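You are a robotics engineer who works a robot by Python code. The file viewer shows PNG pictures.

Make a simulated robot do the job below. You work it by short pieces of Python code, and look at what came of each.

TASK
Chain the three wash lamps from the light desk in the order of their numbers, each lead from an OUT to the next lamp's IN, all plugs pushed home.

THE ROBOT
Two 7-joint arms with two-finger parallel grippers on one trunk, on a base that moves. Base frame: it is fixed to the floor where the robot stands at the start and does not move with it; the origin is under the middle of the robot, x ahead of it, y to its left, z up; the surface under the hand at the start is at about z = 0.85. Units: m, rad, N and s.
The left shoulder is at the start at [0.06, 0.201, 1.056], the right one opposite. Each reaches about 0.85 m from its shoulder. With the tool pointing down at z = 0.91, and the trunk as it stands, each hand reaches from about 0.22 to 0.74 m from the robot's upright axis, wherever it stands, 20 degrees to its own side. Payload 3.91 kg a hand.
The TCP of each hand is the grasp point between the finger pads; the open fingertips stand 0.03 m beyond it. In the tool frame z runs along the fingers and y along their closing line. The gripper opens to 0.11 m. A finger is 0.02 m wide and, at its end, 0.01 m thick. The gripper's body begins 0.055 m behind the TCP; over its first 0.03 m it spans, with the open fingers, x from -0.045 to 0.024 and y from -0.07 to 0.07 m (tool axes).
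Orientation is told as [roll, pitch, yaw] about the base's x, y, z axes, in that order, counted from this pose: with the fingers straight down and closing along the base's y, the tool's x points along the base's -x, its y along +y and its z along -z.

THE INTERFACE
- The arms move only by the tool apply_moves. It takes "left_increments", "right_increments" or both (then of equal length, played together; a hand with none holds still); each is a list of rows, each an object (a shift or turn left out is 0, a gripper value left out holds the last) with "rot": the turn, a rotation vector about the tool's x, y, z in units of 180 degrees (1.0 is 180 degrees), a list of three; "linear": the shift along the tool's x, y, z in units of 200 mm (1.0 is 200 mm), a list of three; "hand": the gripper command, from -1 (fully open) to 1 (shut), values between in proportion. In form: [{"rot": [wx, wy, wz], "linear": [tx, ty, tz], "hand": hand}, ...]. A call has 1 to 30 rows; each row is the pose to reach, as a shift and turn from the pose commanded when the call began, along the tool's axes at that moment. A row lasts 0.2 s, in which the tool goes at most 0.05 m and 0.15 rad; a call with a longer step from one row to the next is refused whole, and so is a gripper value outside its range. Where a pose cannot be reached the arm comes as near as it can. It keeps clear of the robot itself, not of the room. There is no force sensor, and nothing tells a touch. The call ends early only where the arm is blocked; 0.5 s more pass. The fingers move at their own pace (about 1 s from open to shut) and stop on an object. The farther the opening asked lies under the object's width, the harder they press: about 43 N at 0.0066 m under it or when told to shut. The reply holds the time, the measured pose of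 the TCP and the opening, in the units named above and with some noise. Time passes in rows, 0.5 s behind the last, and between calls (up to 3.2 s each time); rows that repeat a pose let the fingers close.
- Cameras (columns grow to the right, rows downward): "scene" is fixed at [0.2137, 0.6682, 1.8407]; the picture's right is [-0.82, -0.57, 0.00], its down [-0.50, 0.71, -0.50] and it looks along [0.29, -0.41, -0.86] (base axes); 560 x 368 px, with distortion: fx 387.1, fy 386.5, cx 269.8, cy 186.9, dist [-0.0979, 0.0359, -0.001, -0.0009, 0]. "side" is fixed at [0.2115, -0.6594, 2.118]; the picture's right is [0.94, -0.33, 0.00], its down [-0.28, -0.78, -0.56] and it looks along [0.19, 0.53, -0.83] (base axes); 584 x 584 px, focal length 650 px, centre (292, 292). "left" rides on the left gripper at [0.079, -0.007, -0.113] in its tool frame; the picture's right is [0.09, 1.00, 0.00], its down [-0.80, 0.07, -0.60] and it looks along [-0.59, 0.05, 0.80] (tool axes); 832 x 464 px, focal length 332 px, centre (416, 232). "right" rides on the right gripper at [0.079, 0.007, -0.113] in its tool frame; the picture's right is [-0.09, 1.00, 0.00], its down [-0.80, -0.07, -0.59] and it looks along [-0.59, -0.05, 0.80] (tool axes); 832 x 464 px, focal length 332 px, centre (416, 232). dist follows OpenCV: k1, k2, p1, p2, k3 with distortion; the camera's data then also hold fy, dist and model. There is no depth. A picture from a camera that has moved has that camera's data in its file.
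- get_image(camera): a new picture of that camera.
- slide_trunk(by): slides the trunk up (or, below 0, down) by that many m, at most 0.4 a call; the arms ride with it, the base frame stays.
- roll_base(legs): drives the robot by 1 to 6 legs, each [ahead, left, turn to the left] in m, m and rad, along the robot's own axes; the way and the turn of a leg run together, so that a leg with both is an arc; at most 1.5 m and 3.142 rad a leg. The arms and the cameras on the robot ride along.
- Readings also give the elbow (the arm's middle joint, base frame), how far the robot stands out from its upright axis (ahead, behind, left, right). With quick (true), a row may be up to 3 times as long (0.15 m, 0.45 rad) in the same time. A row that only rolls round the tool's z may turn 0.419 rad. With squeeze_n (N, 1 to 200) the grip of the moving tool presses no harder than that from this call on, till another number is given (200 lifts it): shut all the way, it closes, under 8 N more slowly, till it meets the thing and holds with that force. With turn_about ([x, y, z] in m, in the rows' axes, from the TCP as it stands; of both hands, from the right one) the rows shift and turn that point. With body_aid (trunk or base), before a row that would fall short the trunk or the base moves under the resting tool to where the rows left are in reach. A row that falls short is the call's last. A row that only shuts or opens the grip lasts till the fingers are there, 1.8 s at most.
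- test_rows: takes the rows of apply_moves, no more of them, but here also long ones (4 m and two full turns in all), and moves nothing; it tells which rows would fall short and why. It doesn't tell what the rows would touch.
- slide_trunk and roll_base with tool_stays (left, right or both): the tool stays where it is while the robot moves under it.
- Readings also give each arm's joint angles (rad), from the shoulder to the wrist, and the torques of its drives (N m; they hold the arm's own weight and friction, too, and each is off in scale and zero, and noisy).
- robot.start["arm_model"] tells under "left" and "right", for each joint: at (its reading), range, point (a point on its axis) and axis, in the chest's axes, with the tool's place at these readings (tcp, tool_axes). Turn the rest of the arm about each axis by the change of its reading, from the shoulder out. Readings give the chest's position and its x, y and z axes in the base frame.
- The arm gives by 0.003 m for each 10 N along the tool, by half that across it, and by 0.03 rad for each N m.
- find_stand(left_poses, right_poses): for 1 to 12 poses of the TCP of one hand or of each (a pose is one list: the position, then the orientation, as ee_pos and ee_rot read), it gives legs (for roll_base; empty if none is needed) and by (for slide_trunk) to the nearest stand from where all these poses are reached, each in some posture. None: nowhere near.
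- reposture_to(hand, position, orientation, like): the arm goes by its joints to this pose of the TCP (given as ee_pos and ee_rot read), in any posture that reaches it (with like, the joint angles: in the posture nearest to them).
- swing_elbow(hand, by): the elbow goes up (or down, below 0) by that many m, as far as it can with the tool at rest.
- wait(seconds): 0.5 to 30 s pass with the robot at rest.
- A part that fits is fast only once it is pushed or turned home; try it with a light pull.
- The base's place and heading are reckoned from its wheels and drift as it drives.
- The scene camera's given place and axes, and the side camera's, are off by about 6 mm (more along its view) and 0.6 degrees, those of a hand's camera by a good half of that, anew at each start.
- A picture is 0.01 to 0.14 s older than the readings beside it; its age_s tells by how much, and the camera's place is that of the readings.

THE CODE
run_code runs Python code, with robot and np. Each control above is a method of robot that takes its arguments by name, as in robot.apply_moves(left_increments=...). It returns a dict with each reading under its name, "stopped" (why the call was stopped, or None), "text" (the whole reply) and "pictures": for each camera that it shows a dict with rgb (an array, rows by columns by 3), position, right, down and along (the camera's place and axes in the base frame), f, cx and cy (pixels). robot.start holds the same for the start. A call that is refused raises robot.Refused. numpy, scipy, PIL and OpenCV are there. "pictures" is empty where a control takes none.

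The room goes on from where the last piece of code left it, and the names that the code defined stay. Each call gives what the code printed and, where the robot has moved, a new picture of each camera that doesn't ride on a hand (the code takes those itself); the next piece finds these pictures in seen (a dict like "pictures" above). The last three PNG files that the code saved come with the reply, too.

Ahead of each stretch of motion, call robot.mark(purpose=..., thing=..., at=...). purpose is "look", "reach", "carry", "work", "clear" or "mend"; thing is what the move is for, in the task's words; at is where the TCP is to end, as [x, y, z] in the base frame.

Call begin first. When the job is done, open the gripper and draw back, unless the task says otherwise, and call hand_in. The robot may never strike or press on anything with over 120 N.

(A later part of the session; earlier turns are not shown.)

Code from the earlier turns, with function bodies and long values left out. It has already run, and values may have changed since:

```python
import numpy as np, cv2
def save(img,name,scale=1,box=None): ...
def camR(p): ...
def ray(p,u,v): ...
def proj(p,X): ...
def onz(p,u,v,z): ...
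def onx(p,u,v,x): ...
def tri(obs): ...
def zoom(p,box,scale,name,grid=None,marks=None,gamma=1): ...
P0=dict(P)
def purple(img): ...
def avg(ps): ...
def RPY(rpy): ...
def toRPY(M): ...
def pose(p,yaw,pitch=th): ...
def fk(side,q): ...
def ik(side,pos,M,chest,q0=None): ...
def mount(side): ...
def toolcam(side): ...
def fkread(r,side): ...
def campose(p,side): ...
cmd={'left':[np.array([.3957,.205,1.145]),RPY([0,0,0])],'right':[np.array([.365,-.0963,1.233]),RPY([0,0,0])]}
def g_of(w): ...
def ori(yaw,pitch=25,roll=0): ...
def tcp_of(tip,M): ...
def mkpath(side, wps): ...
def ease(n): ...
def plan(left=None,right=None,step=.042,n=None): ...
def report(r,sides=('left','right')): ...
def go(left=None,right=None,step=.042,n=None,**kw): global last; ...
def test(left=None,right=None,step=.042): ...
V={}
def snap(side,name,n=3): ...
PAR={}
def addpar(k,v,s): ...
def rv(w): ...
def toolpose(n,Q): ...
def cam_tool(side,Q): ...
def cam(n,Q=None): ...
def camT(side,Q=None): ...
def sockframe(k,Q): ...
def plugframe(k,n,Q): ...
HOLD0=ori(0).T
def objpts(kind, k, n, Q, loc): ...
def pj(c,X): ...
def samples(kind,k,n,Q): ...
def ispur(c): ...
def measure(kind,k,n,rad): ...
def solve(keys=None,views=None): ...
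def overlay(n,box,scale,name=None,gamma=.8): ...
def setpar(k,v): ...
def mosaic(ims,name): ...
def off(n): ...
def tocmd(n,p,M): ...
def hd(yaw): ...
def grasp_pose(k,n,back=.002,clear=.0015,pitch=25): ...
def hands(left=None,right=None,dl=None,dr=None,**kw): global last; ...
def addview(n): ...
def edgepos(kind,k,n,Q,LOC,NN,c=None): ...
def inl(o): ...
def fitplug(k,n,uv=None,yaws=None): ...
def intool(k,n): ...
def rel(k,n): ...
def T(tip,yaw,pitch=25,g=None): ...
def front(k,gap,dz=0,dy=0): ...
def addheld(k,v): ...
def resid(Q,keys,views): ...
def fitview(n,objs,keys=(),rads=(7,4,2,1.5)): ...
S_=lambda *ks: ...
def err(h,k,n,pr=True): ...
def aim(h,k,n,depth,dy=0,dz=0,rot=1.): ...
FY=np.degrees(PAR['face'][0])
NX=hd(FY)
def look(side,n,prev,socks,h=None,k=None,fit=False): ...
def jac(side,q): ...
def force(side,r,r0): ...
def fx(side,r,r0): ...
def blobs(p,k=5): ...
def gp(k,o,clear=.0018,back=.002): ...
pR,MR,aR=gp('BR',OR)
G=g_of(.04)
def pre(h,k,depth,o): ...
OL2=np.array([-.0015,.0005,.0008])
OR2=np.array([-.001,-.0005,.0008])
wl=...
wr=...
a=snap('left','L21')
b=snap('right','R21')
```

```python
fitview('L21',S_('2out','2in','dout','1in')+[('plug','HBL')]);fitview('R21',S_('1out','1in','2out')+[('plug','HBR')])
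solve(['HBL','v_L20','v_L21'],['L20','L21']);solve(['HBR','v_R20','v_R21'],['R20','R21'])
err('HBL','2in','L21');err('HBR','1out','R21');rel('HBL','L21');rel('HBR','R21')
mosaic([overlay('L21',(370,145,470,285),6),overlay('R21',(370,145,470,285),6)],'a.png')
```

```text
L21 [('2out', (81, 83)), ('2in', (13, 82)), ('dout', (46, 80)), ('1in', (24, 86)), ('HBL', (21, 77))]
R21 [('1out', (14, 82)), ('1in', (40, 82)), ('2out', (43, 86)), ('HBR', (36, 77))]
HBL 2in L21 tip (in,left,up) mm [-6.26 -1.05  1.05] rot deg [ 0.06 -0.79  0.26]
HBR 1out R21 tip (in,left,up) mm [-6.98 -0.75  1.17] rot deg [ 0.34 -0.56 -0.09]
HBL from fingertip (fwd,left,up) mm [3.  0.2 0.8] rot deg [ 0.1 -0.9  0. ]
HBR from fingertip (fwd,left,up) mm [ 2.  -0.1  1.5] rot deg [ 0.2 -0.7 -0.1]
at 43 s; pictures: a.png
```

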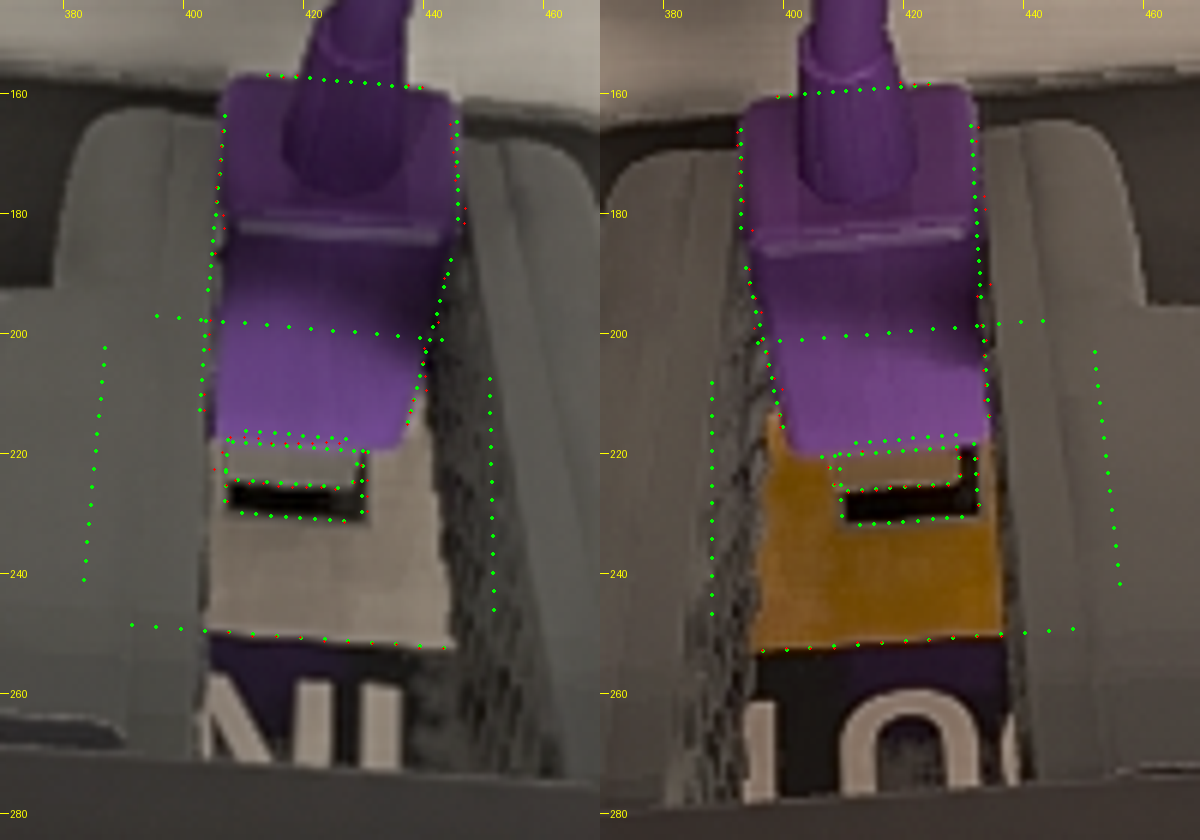

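```python
l=aim('HBL','2in','L21',-.001,dy=-.0001,dz=-.0002,rot=.3);rr=aim('HBR','1out','R21',-.002,dy=-.0002,dz=.0003,rot=.3)
robot.mark(purpose='work',thing='second lead into lamp 1 OUT',at=list(map(float,rr[0]+.014*NX)))
r=go([l],[rr],n=2)
look('left','L22','L21',['2out','2in','dout','1in'],'HBL','2in')
look('right','R22','R21',['1out','2out','1in'],'HBR','1out')
mosaic([overlay('L22',(370,175,470,265),7),overlay('R22',(370,175,470,265),7)],'a.png')
```

```text
t 44.2 stopped None
left cmd [0.6444 0.042  0.9235] read-cmd mm [-1.3  1.   0.2] fk-cmd [-1.9 -1.5  2.3] rot [ 0.001 -0.003  0.002] w 0.0165 tq [-6.4, -18.04, 1.19, -4.98, -0.21, -0.41, -0.04]
right cmd [ 0.6689 -0.2569  0.9236] read-cmd mm [-0.4 -0.8  2.4] fk-cmd [-0.9 -1.4  2.6] rot [0.001 0.006 0.001] w 0.0167 tq [-7.94, -23.44, 3.18, -4.63, -0.14, -0.5, 0.01]
L22 [('2out', (82, 84)), ('2in', (10, 82)), ('dout', (45, 80)), ('1in', (23, 88))]
held inliers (27, 78)
HBL 2in L22 tip (in,left,up) mm [-1.09  1.   -0.94] rot deg [ 0.05 -0.81  0.23]
R22 [('1out', (12, 82)), ('2out', (29, 87)), ('1in', (40, 83))]
held inliers (38, 77)
HBR 1out R22 tip (in,left,up) mm [-2.45  0.02 -0.03] rot deg [ 0.1  -0.12 -0.19]
at 44 s; pictures: scene, side, a.png
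```

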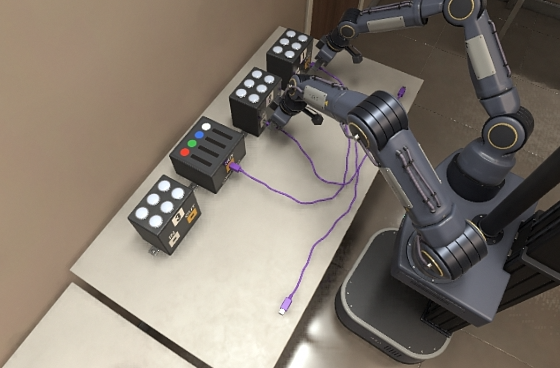

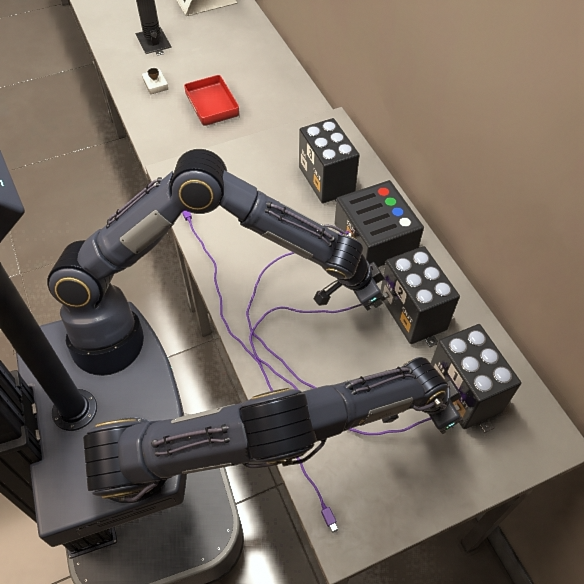

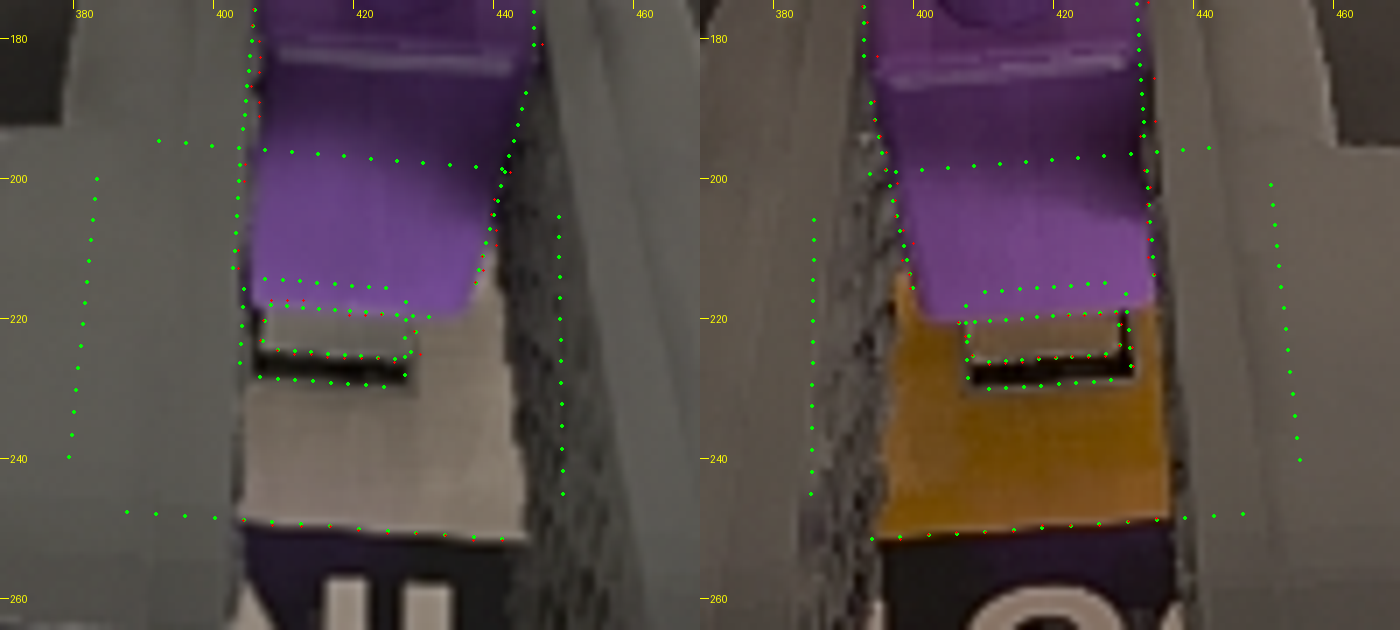

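```python
rr=aim('HBR','1out','R22',.0178,dz=.0001,rot=0)
l=aim('HBL','2in','L22',-.0005,dy=.0004,dz=-.0007,rot=0)
r=go([l],[rr],n=7)
look('right','R23','R22',['2out','1in'],'HBR','1out');fx('right',r,V['R22']['read'])
look('left','L23','L22',['2out','2in','dout','1in'],'HBL','2in')
mosaic([overlay('L23',(370,175,470,265),7),overlay('R23',(370,175,470,265),7)],'a.png')
```

```text
t 46.4 stopped None
left cmd [0.6451 0.0415 0.9237] read-cmd mm [-0.9  0.2  0.2] fk-cmd [-0.7  0.8  1.2] rot [-0.    -0.005  0.001] w 0.0165 tq [-6.08, -17.44, 1.53, -5.36, -0.15, -0.37, -0.02]
right cmd [ 0.6891 -0.2553  0.9238] read-cmd mm [-7.3 -1.   0.6] fk-cmd [-7.4 -0.4  2.1] rot [-0.002  0.014  0.002] w 0.0167 tq [-10.27, -23.74, 4.75, -7.69, -0.37, -3.65, 0.05]
R23 [('2out', (15, 90)), ('1in', (40, 84))]
held inliers (32, 77)
HBR 1out R23 tip (in,left,up) mm [11.35  0.19 -0.14] rot deg [-0.03  0.42  0.04]
right force [15.9  1.9 -3.5]
L23 [('2out', (83, 84)), ('2in', (10, 82)), ('dout', (46, 80)), ('1in', (23, 89))]
held inliers (31, 78)
HBL 2in L23 tip (in,left,up) mm [ 0.15  0.45 -1.71] rot deg [ 0.05 -0.84  0.24]
at 46 s; pictures: scene, side, a.png
```

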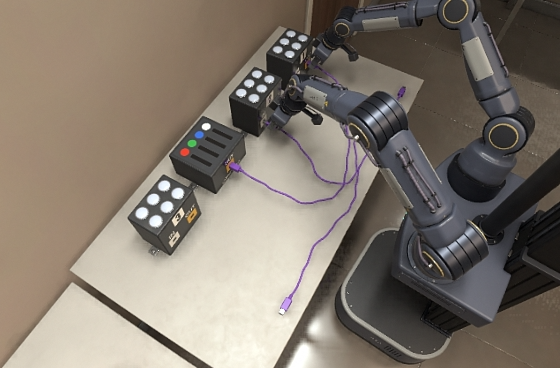

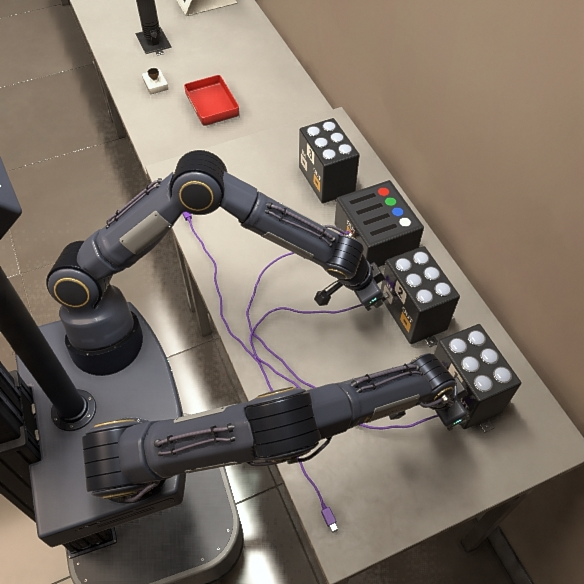

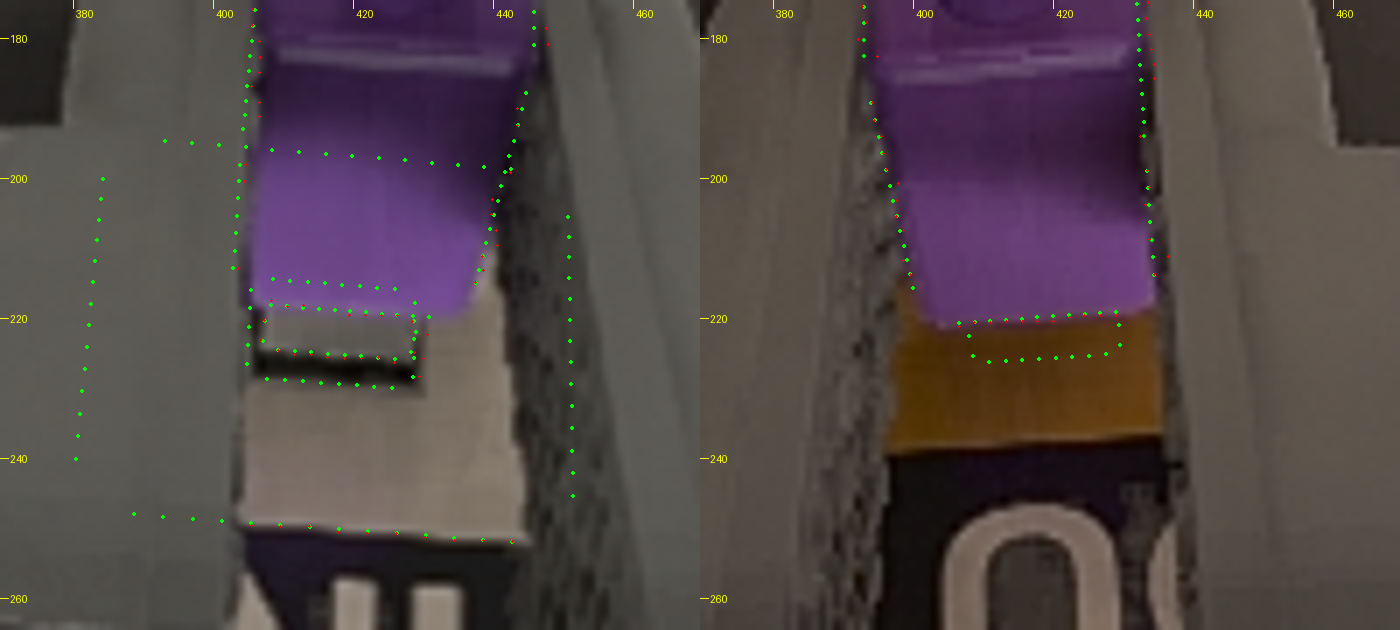

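```python
l0=aim('HBL','2in','L23',.0002,dy=.0003,dz=-.0009,rot=0);l1=aim('HBL','2in','L23',.0178,dy=.0003,dz=-.0008,rot=0)
robot.mark(purpose='work',thing='second lead into lamp 2 IN (light pull at lamp 1 OUT)',at=list(map(float,l1[0])))
r=go([l0,l1],[(cmd['right'][0]-NX*.0087,cmd['right'][1],None)],n=8)
look('right','R24','R22',['2out','1in'],'HBR','1out');fx('right',r,V['R22']['read'])
look('left','L24','L23',['2out','dout','1in'],'HBL','2in');fx('left',r,V['L23']['read'])
mosaic([overlay('L24',(370,155,470,265),7),overlay('R24',(370,155,470,265),7)],'a.png')
```

```text
t 48.3 stopped None
left cmd [0.6627 0.0428 0.9247] read-cmd mm [-7.6 -1.4  0.3] fk-cmd [-7.8 -0.4  2.8] rot [0.001 0.007 0.003] w 0.0165 tq [-4.44, -18.49, -0.23, -7.91, -1.11, -2.92, 0.0]
right cmd [ 0.6805 -0.256   0.9238] read-cmd mm [ 1.5 -0.7  1.5] fk-cmd [-1.2  1.1  2.7] rot [-0.002 -0.007 -0.   ] w 0.0167 tq [-8.94, -24.18, 3.1, -3.04, 0.13, 0.66, -0.02]
R24 [('2out', (15, 90)), ('1in', (41, 84))]
held inliers (26, 77)
HBR 1out R24 tip (in,left,up) mm [10.79  0.04  0.18] rot deg [-0.07 -0.7  -0.16]
right force [-7.3  0.8  3.2]
L24 [('2out', (83, 84)), ('dout', (45, 83)), ('1in', (13, 91))]
held inliers (16, 78)
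HBL 2in L24 tip (in,left,up) mm [12.16  0.3  -0.14] rot deg [ 0.17 -0.25  0.31]
left force [15.8 -1.8 -6.1]
at 48 s; pictures: scene, side, a.png
```

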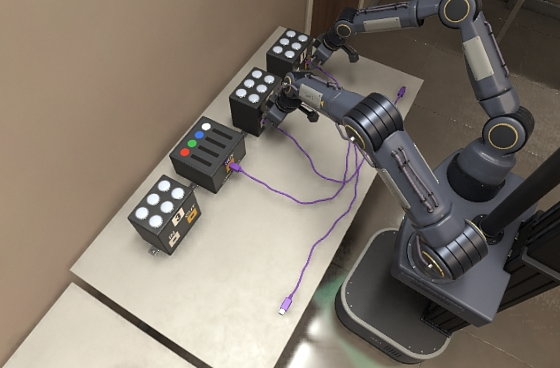

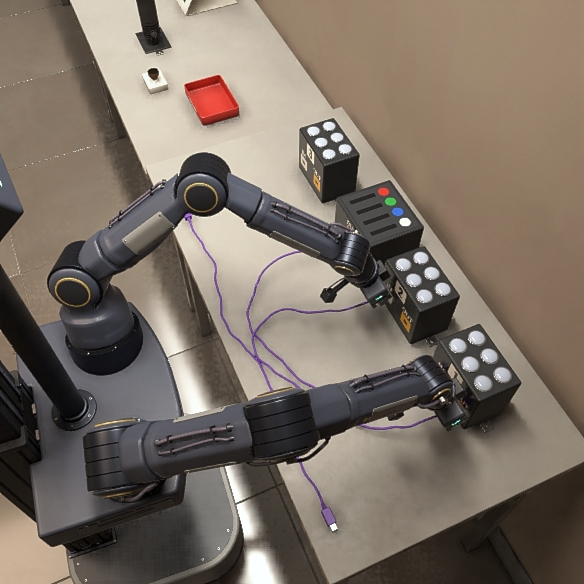

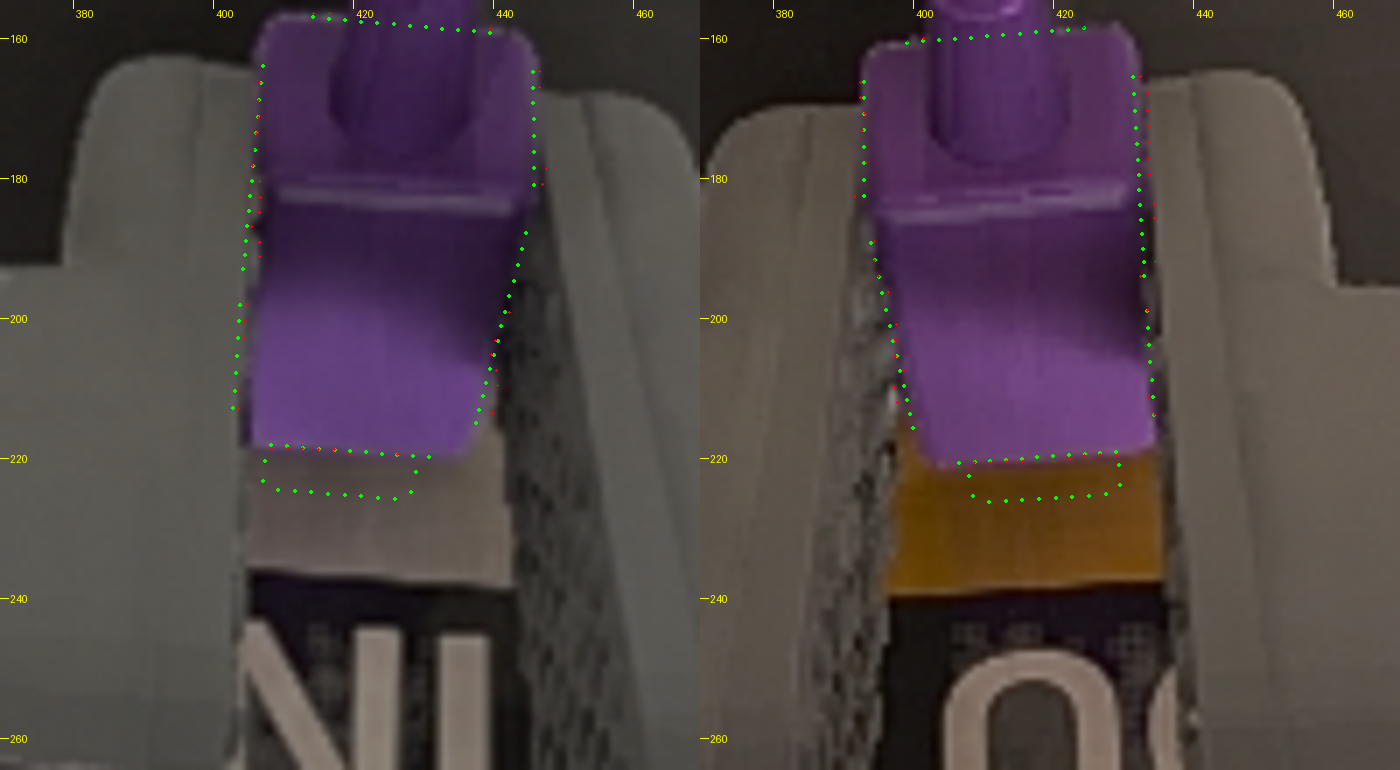

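```python
def gapedge(n):
    img=V[n]['rgb'].astype(float);us=range(412,428);o=[]
    for u in us:
        col=img[:,u]@[.3,.59,.11];d=-(col[231:246]-col[229:244]);j=np.argmax(d);w=np.maximum(d-.4*d[j],0)*(np.abs(np.arange(15)-j)<3);e1=230+(w*np.arange(15)).sum()/w.sum()
        pu=img[:,u,2]-img[:,u,1];d=-(pu[213:228]-pu[211:226]);j=np.argmax(d);w=np.maximum(d-.4*d[j],0)*(np.abs(np.arange(15)-j)<3);e0=212+(w*np.arange(15)).sum()/w.sum()
        o.append((e0,e1))
    o=np.mean(o,0);return o.round(2),round(o[1]-o[0],2)
r=go([(cmd['left'][0]-NX*.0075,cmd['left'][1],None)],[(cmd['right'][0]+NX*.0065,cmd['right'][1],None)],n=3)
look('right','R25','R23',['2out','1in'],'HBR','1out');fx('right',r,V['R22']['read'])
look('left','L25','L23',['2out','dout','1in'],'HBL','2in');fx('left',r,V['L23']['read'])
for n in['L12','L13','L14','L15','L24','L25','R16','R17','R23','R24','R25']: print(n,*gapedge(n))
```

```text
t 49.3 stopped None
left cmd [0.6552 0.0421 0.9247] read-cmd mm [-0.4 -0.6 -0.1] fk-cmd [-0.8  0.6  2.6] rot [-0.001 -0.008  0.002] w 0.0165 tq [-7.13, -16.7, 1.73, -4.3, 0.17, 0.47, -0.01]
right cmd [ 0.6869 -0.2555  0.9238] read-cmd mm [-4.5 -1.3  1.9] fk-cmd [-7.1 -0.1  2.8] rot [-0.001  0.007  0.001] w 0.0167 tq [-9.15, -22.11, 3.33, -6.23, -0.34, -1.96, 0.09]
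R25 [('2out', (15, 90)), ('1in', (40, 84))]
held inliers (23, 77)
HBR 1out R25 tip (in,left,up) mm [11.16  0.12 -0.04] rot deg [ 0.02  0.   -0.02]
right force [ 8.4  0.6 -3.3]
L25 [('2out', (82, 84)), ('dout', (45, 84)), ('1in', (15, 91))]
held inliers (19, 78)
HBL 2in L25 tip (in,left,up) mm [12.16  0.31 -0.06] rot deg [-0.03 -0.96  0.22]
left force [-5.3  0.6  1.7]
L12 [220.14 237.36] 17.22
L13 [220.13 237.18] 17.06
L14 [220.16 237.43] 17.28
L15 [220.15 237.62] 17.47
L24 [219.14 236.88] 17.74
L25 [219.22 237.18] 17.96
R16 [220.71 238.32] 17.62
R17 [220.7  238.77] 18.07
R23 [220.31 237.74] 17.42
R24 [220.33 238.39] 18.05
R25 [220.32 238.05] 17.74
at 49 s; pictures: scene, side
```

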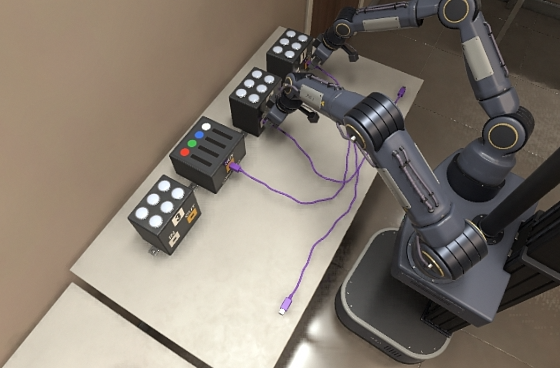

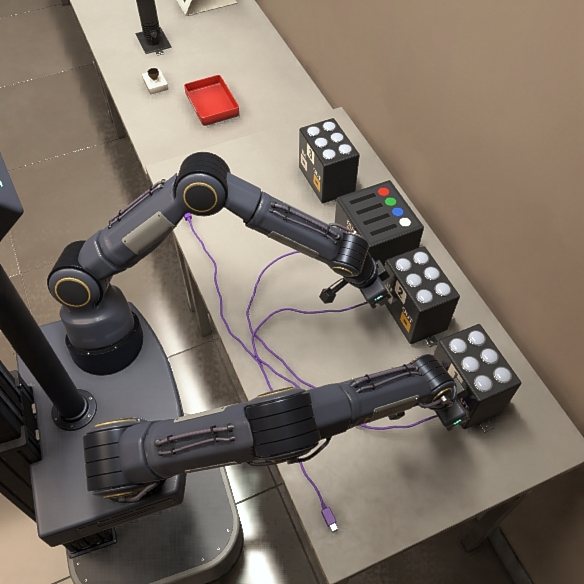

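```python
for c in('scene','side'): print(c,blobs(P0[c]),'\n now',blobs(seen[c]))
OL=np.array([-.0003,.0005,.0016]);OR=np.array([-.0012,0,.0012])
pL,ML,aL=gp('CL',OL,clear=.0016);pR,MR,aR=gp('CR',OR,clear=.0016);print(pL,aL,pR,aR)
tl=cmd['left'][0]+.03*cmd['left'][1][:,2];tr=cmd['right'][0]+.03*cmd['right'][1][:,2]
wl=[T(tl+[-.018,-.001,.035],FY,g=G),T([.50,.22,.975],40),(pL+[.004,-.015,.045],ori(aL-4),None),(pL,ML,None)]
wr=[T(tr+[-.021,-.001,.035],FY,g=G),T([.55,-.30,.965],-35),(pR+[.004,.012,.045],ori(aR+4),None),(pR,MR,None)]
test(wl,wr,.038)
mosaic([zoom(seen['side'],(160,180,380,560),2.5,None,20),zoom(seen['scene'],(260,60,430,330),3.5,None,20)],'a.png')
```

```text
scene [([312.1, 82.0], 44), ([401.5, 91.5], 34), ([218.0, 259.9], 88), ([176.6, 293.4], 94), ([286.4, 302.6], 89)] 
 now [([401.0, 91.5], 22), ([235.1, 166.9], 72), ([286.5, 302.7], 91)]
side [([260.4, 154.5], 79), ([263.9, 189.4], 60), ([186.1, 213.2], 81), ([427.0, 404.8], 139), ([416.1, 479.7], 153), ([327.8, 514.9], 159)] 
 now [([187.2, 215.6], 42), ([255.0, 356.0], 17), ([327.8, 514.9], 159)]
[0.3202 0.4522 0.8816] 95.14363066337702 [ 0.3897 -0.3473  0.882 ] -85.44517964078932
19 rows every row is in reach
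at 49 s; pictures: scene, side, a.png
```

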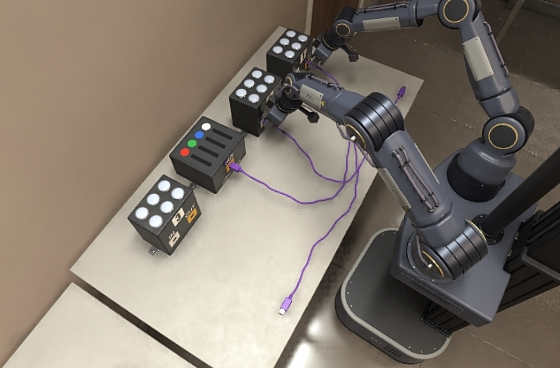

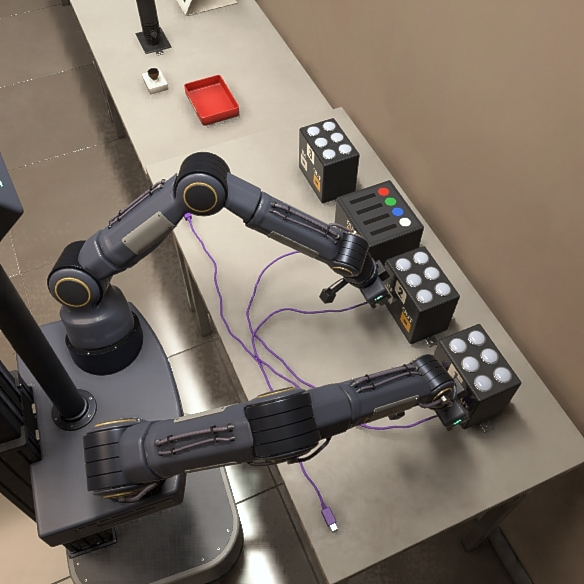

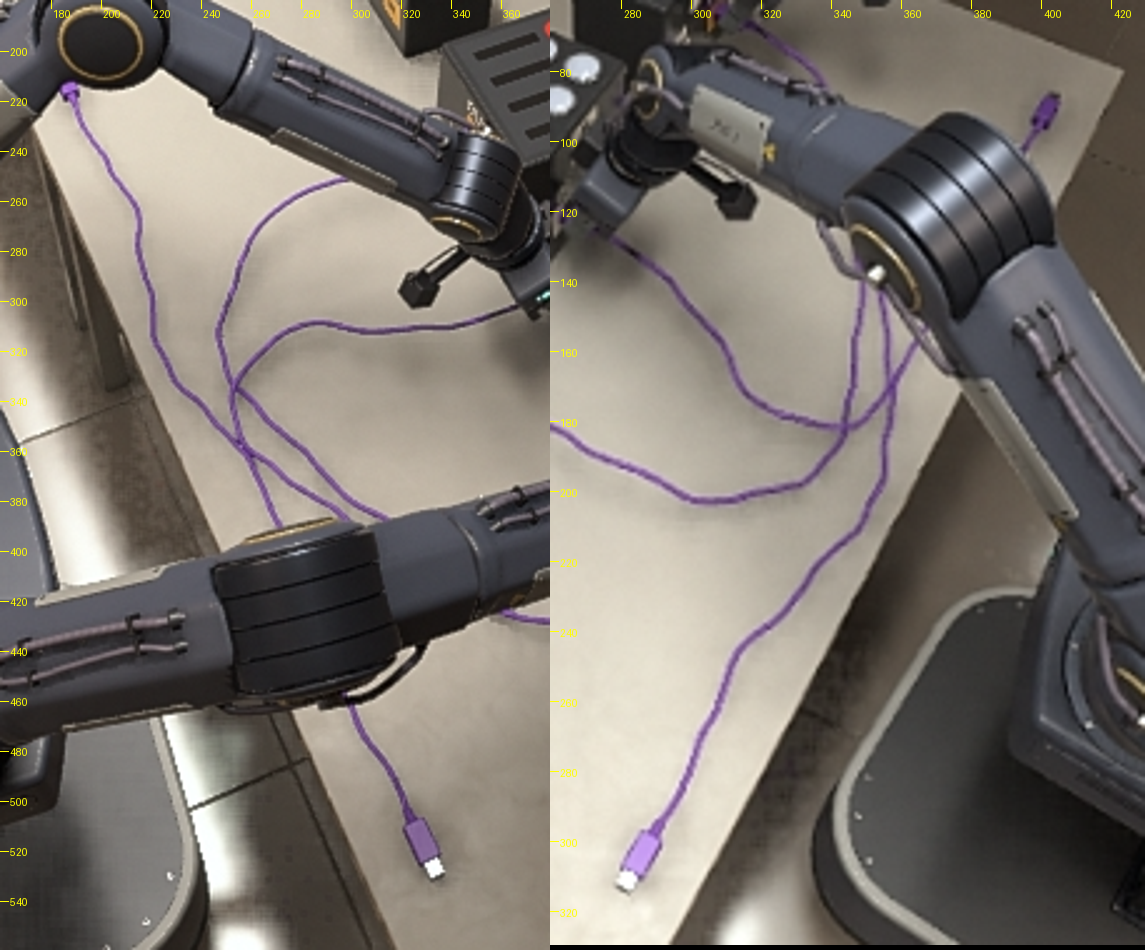

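```python
robot.mark(purpose='clear',thing='second lead',at=list(map(float,wr[0][0])))
hands(g_of(.036),g_of(.036),dl=NX*.0015,dr=-NX*.003)
a0=snap('left','L26');b0=snap('right','R26')
robot.mark(purpose='reach',thing='third lead (plugs at both ends)',at=list(map(float,pR)))
r=go(wl,wr,.036)
a=snap('left','L27');c=snap('right','R27');addview('L27');addview('R27')
for n,k in(('L27','CL'),('R27','CR')):
    fitview(n,[('plug',k)],[],(7,4,2,1.5));rel(k,n);t,M=toolpose(n,PAR);print('corner',(t+M@[.01,0,.03])[2]-PAR['table'][0],PAR['v_'+n])
mosaic([overlay('L27',(360,130,480,260),4),overlay('R27',(360,130,480,260),4)],'a.png')
mosaic([zoom(a0,(360,145,480,275),4,None,gamma=.7),zoom(b0,(360,145,480,275),4,None,gamma=.7)],'b.png')
```

```text
t 50.9 stopped None
left cmd [0.6567 0.0423 0.9247] read-cmd mm [-1.4 -0.3  0.7] fk-cmd [-2.4  0.9  2. ] rot [0.002 0.004 0.002] w 0.0358 tq [-6.88, -18.23, 1.23, -5.16, -0.25, -0.41, -0.01]
right cmd [ 0.6839 -0.2557  0.9238] read-cmd mm [-0.8  0.  -0.6] fk-cmd [-2.3  0.4  1.7] rot [0.005 0.001 0.002] w 0.0356 tq [-7.77, -24.35, 3.17, -4.43, -0.11, -0.54, -0.04]
t 56.0 stopped None
left cmd [0.3202 0.4522 0.8816] read-cmd mm [-0.8  2.   1.7] fk-cmd [-2.3  2.6  1.1] rot [-0.004 -0.    -0.001] w 0.0398 tq [-3.45, -8.35, -0.97, -3.07, -0.15, 0.27, 0.01]
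right cmd [ 0.3897 -0.3473  0.882 ] read-cmd mm [-1.   0.5  1.6] fk-cmd [-1.7  0.8  3.3] rot [-0.002  0.005 -0.001] w 0.0396 tq [-4.41, -12.22, 0.2, -3.03, -0.23, 0.25, -0.07]
L27 [('CL', (64, 77))]
CL from fingertip (fwd,left,up) mm [ 1.3 -0.2  2.1] rot deg [-0.  -0.2 -0. ]
corner 0.0010602005554963823 [-0.0003  0.0007  0.0003 -0.0021 -0.0005  0.0005]
R27 [('CR', (44, 77))]
CR from fingertip (fwd,left,up) mm [ 0.7 -0.2  0.7] rot deg [0.2 0.1 0.1]
corner 0.0023728026009846026 [ 0.0007 -0.0009  0.0012 -0.0013  0.0032 -0.0018]
at 56 s; pictures: scene, side, a.png, b.png
```

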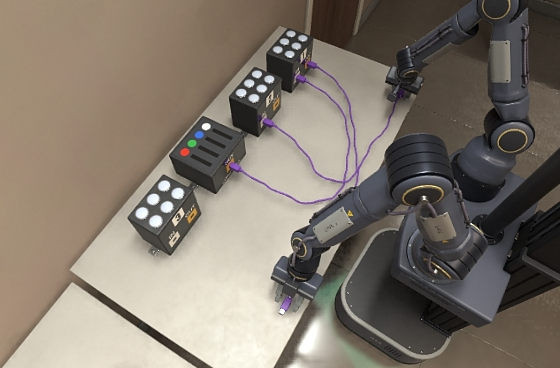

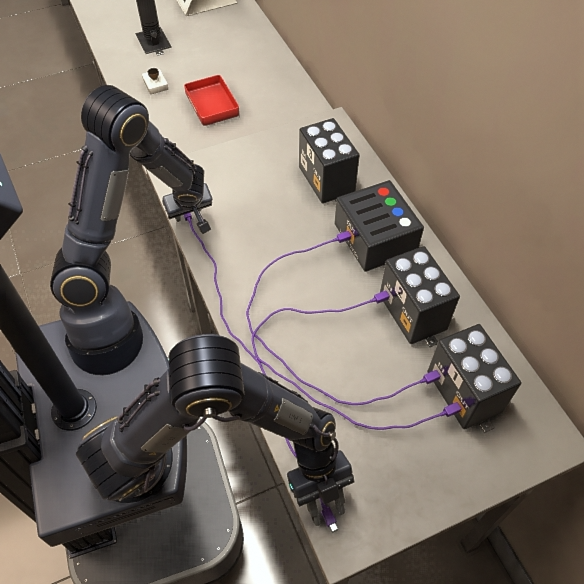

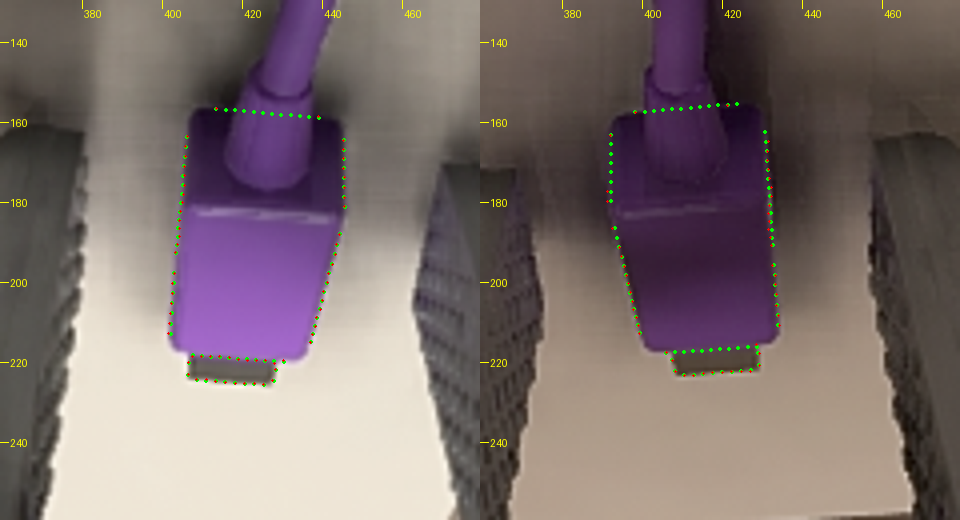

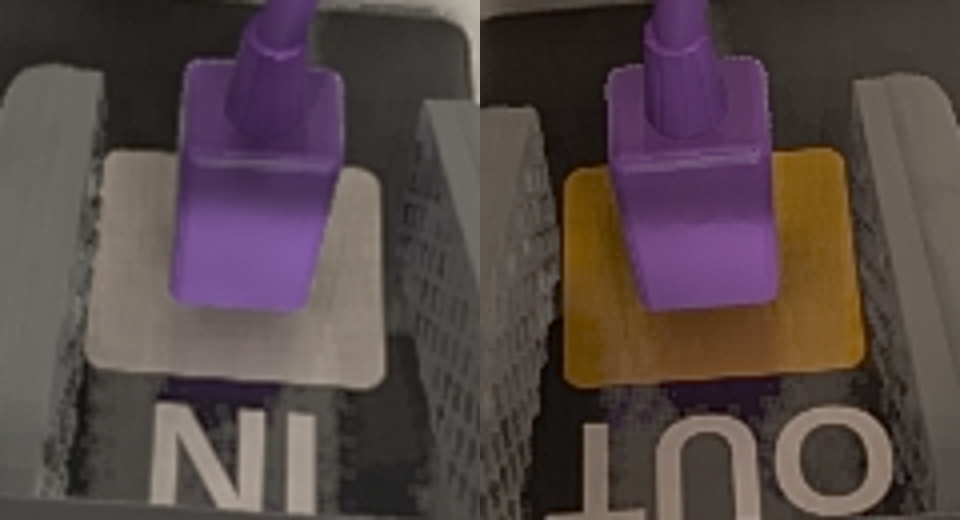

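```python
r=hands(1,1,dl=np.array([0,-.0005,0.]),dr=np.array([0,.0008,-.0008]))
a=snap('left','L28');b=snap('right','R28');addview('L28');addview('R28')
addheld('HCL',intool('CL','L27')+np.r_[HOLD0@[.0005,0,0],0,0,0]);addheld('HCR',intool('CR','R27')+np.r_[HOLD0@[.0008,0,.0008],0,0,0])
fitview('L28',[('plug','HCL')],['HCL'],(3,3,2,1.5));fitview('R28',[('plug','HCR')],['HCR'],(3,3,2,1.5))
rel('HCL','L28');rel('HCR','R28')
mosaic([overlay('L28',(370,140,470,240),6),overlay('R28',(370,140,470,240),6)],'a.png')
OL2=np.array([-.001,.0003,.0012]);OR2=np.array([-.0005,-.0008,.0012])
wl=[T([.32,.457,.90],93),T([.365,.44,1.02],62),T([.48,.47,1.02],25),T([.56,.495,.945],7),pre('HCL','3in',-.03,OL2),pre('HCL','3in',-.007,OL2)]
wr=[T([.389,-.345,.90],-84),T([.415,-.26,1.03],-55),T([.52,-.11,1.03],-18),T([.60,-.047,.945],2),pre('HCR','2out',-.03,OR2),pre('HCR','2out',-.007,OR2)]
rows,_=plan(wl,wr,.034)
for a_,b_ in zip(rows['left_increments'],rows['right_increments']):
    q=[]
    for s,x in(('left',a_),('right',b_)):
        p0,M0=cmd[s];M=M0@rv(np.array(x['rot'])*np.pi);q.append(p0+M0@np.array(x['linear'])*.2+.03*M[:,2])
    print(q[0].round(3),q[1].round(3),np.linalg.norm(q[0]-q[1]).round(3))
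test(wl,wr,.034)
```

```text
t 57.1 stopped None
left cmd [0.3202 0.4517 0.8816] read-cmd mm [-0.7  2.2  2.1] fk-cmd [-1.9  2.3  1.6] rot [-0.004  0.001  0.   ] w 0.0167 tq [-3.39, -7.91, -0.9, -3.17, -0.17, 0.22, 0.0]
right cmd [ 0.3897 -0.3465  0.8812] read-cmd mm [-1.6 -0.8  0.9] fk-cmd [-1.9  0.2  2.8] rot [ 0.004 -0.001 -0.004] w 0.0169 tq [-4.99, -12.62, -0.12, -2.82, -0.31, 0.26, 0.01]
L28 [('HCL', (38, 77))]
R28 [('HCR', (33, 77))]
HCL from fingertip (fwd,left,up) mm [2.2 0.1 1.6] rot deg [-0.  -0.2  0.1]
HCR from fingertip (fwd,left,up) mm [ 2.2 -0.1  1.7] rot deg [ 0.3 -0.4  0.2]
[0.319 0.463 0.865] [ 0.39  -0.356  0.864] 0.822
[0.32  0.459 0.885] [ 0.389 -0.35   0.885] 0.813
[0.321 0.455 0.916] [ 0.39  -0.339  0.916] 0.796
[0.327 0.451 0.947] [ 0.392 -0.326  0.945] 0.779
[0.334 0.447 0.973] [ 0.396 -0.312  0.975] 0.762
[0.342 0.444 0.993] [ 0.401 -0.298  0.999] 0.745
[0.35  0.442 1.009] [ 0.406 -0.283  1.018] 0.728
[0.359 0.441 1.018] [ 0.412 -0.267  1.029] 0.71
[0.37 0.44 1.02] [ 0.42  -0.248  1.03 ] 0.69
[0.383 0.442 1.02 ] [ 0.431 -0.226  1.03 ] 0.67
[0.398 0.445 1.02 ] [ 0.446 -0.203  1.03 ] 0.65
[0.415 0.45  1.02 ] [ 0.463 -0.179  1.03 ] 0.63
[0.433 0.455 1.02 ] [ 0.481 -0.155  1.03 ] 0.612
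[0.452 0.462 1.02 ] [ 0.5   -0.132  1.03 ] 0.595
[0.472 0.468 1.02 ] [ 0.519 -0.111  1.03 ] 0.58
[0.492 0.474 1.017] [ 0.538 -0.092  1.022] 0.568
[0.513 0.481 1.001] [ 0.557 -0.075  1.002] 0.557
[0.533 0.488 0.978] [ 0.575 -0.061  0.979] 0.55
[0.553 0.494 0.954] [ 0.593 -0.05   0.954] 0.545
[0.569 0.496 0.928] [ 0.61  -0.044  0.927] 0.542
[0.584 0.498 0.9  ] [ 0.627 -0.04   0.9  ] 0.539
[0.604 0.5   0.897] [ 0.648 -0.037  0.896] 0.539
[0.614 0.501 0.897] [ 0.659 -0.037  0.896] 0.539
23 rows every row is in reach
at 57 s; pictures: scene, side, a.png
```

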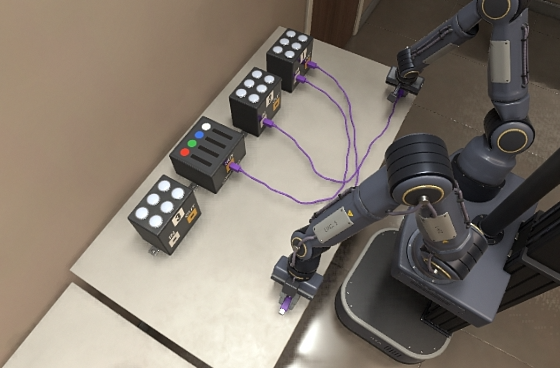

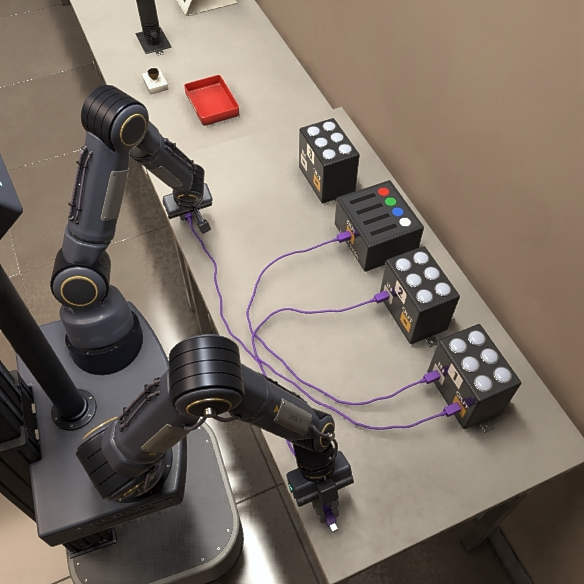

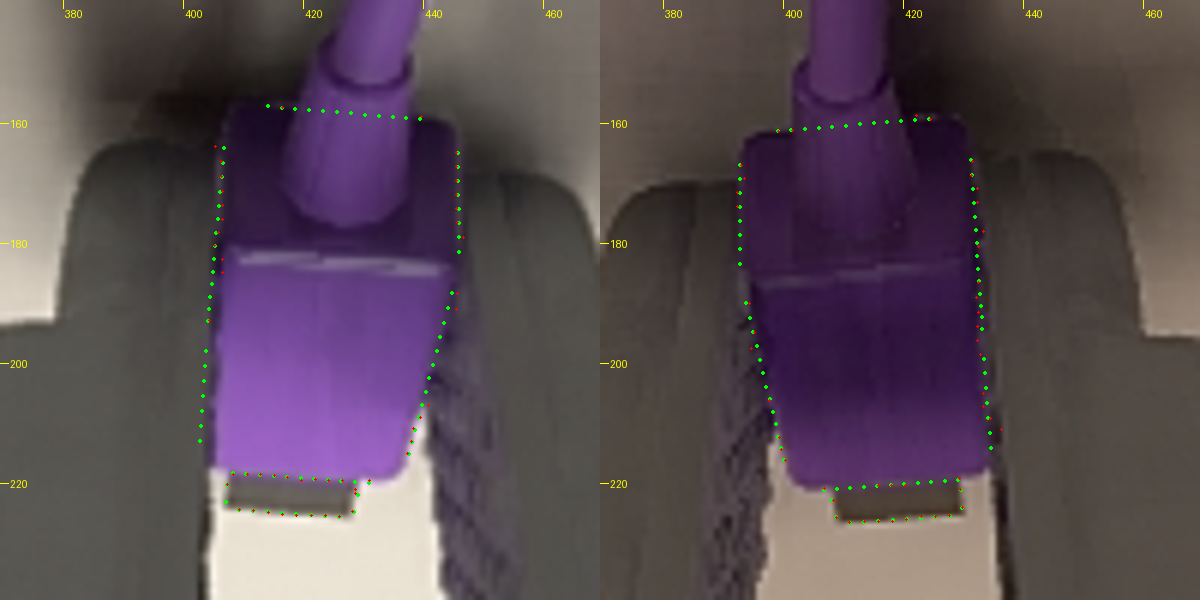

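```python
wl=[T([.32,.459,.90],94),T([.37,.45,1.04],70),T([.48,.475,1.045],32),T([.56,.495,.945],7),pre('HCL','3in',-.03,OL2),pre('HCL','3in',-.007,OL2)]
wr=[T([.389,-.348,.90],-85),T([.425,-.295,1.04],-64),T([.52,-.15,1.05],-27),T([.60,-.049,.945],1),pre('HCR','2out',-.03,OR2),pre('HCR','2out',-.007,OR2)]
rows,_=plan(wl,wr,.034);tx=robot.test_rows(**rows)['text'];print(tx,len(rows['left_increments']))
if tx.startswith('every row'):
    robot.mark(purpose='carry',thing='third lead (lamp 2 OUT to lamp 3 IN)',at=list(map(float,wr[-1][0])))
    r=go(wl,wr,.034)
    a=snap('left','L29');b=snap('right','R29');addview('L29');addview('R29')
    fitview('L29',S_('3out','3in','dout')+[('plug','HCL')]);fitview('R29',S_('1out','1in','2out','2in')+[('plug','HCR')])
    err('HCL','3in','L29');err('HCR','2out','R29')
    mosaic([overlay('L29',(370,145,470,285),6),overlay('R29',(370,145,470,285),6)],'a.png')
    zoom(a,(0,0,832,464),1.4,'b.png',50);zoom(b,(0,0,832,464),1.4,'c.png',50)
```

```text
every row is in reach 23
t 62.3 stopped None
left cmd [0.6018 0.4995 0.9241] read-cmd mm [-1.7 -0.   0.8] fk-cmd [-3.   0.   1.8] rot [0.001 0.002 0.001] w 0.0167 tq [-5.79, -17.83, 0.36, -5.57, 0.11, -0.51, 0.01]
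right cmd [ 0.6462 -0.0377  0.9237] read-cmd mm [0.8 0.7 2.4] fk-cmd [-0.7  1.4  3.6] rot [ 0.    -0.001 -0.003] w 0.0169 tq [-8.01, -23.38, 2.17, -4.75, -0.3, -0.42, -0.03]
L29 [('3out', (83, 83)), ('3in', (20, 82)), ('dout', (0, 0)), ('HCL', (25, 77))]
R29 [('1out', (43, 80)), ('1in', (40, 80)), ('2out', (11, 82)), ('2in', (41, 83)), ('HCR', (29, 77))]
HCL 3in L29 tip (in,left,up) mm [-6.85  0.26 -0.82] rot deg [-0.    0.05  0.14]
HCR 2out R29 tip (in,left,up) mm [-5.59  1.48  1.03] rot deg [ 0.32 -0.24 -0.06]
at 62 s; pictures: scene, side, a.png, b.png, c.png
```

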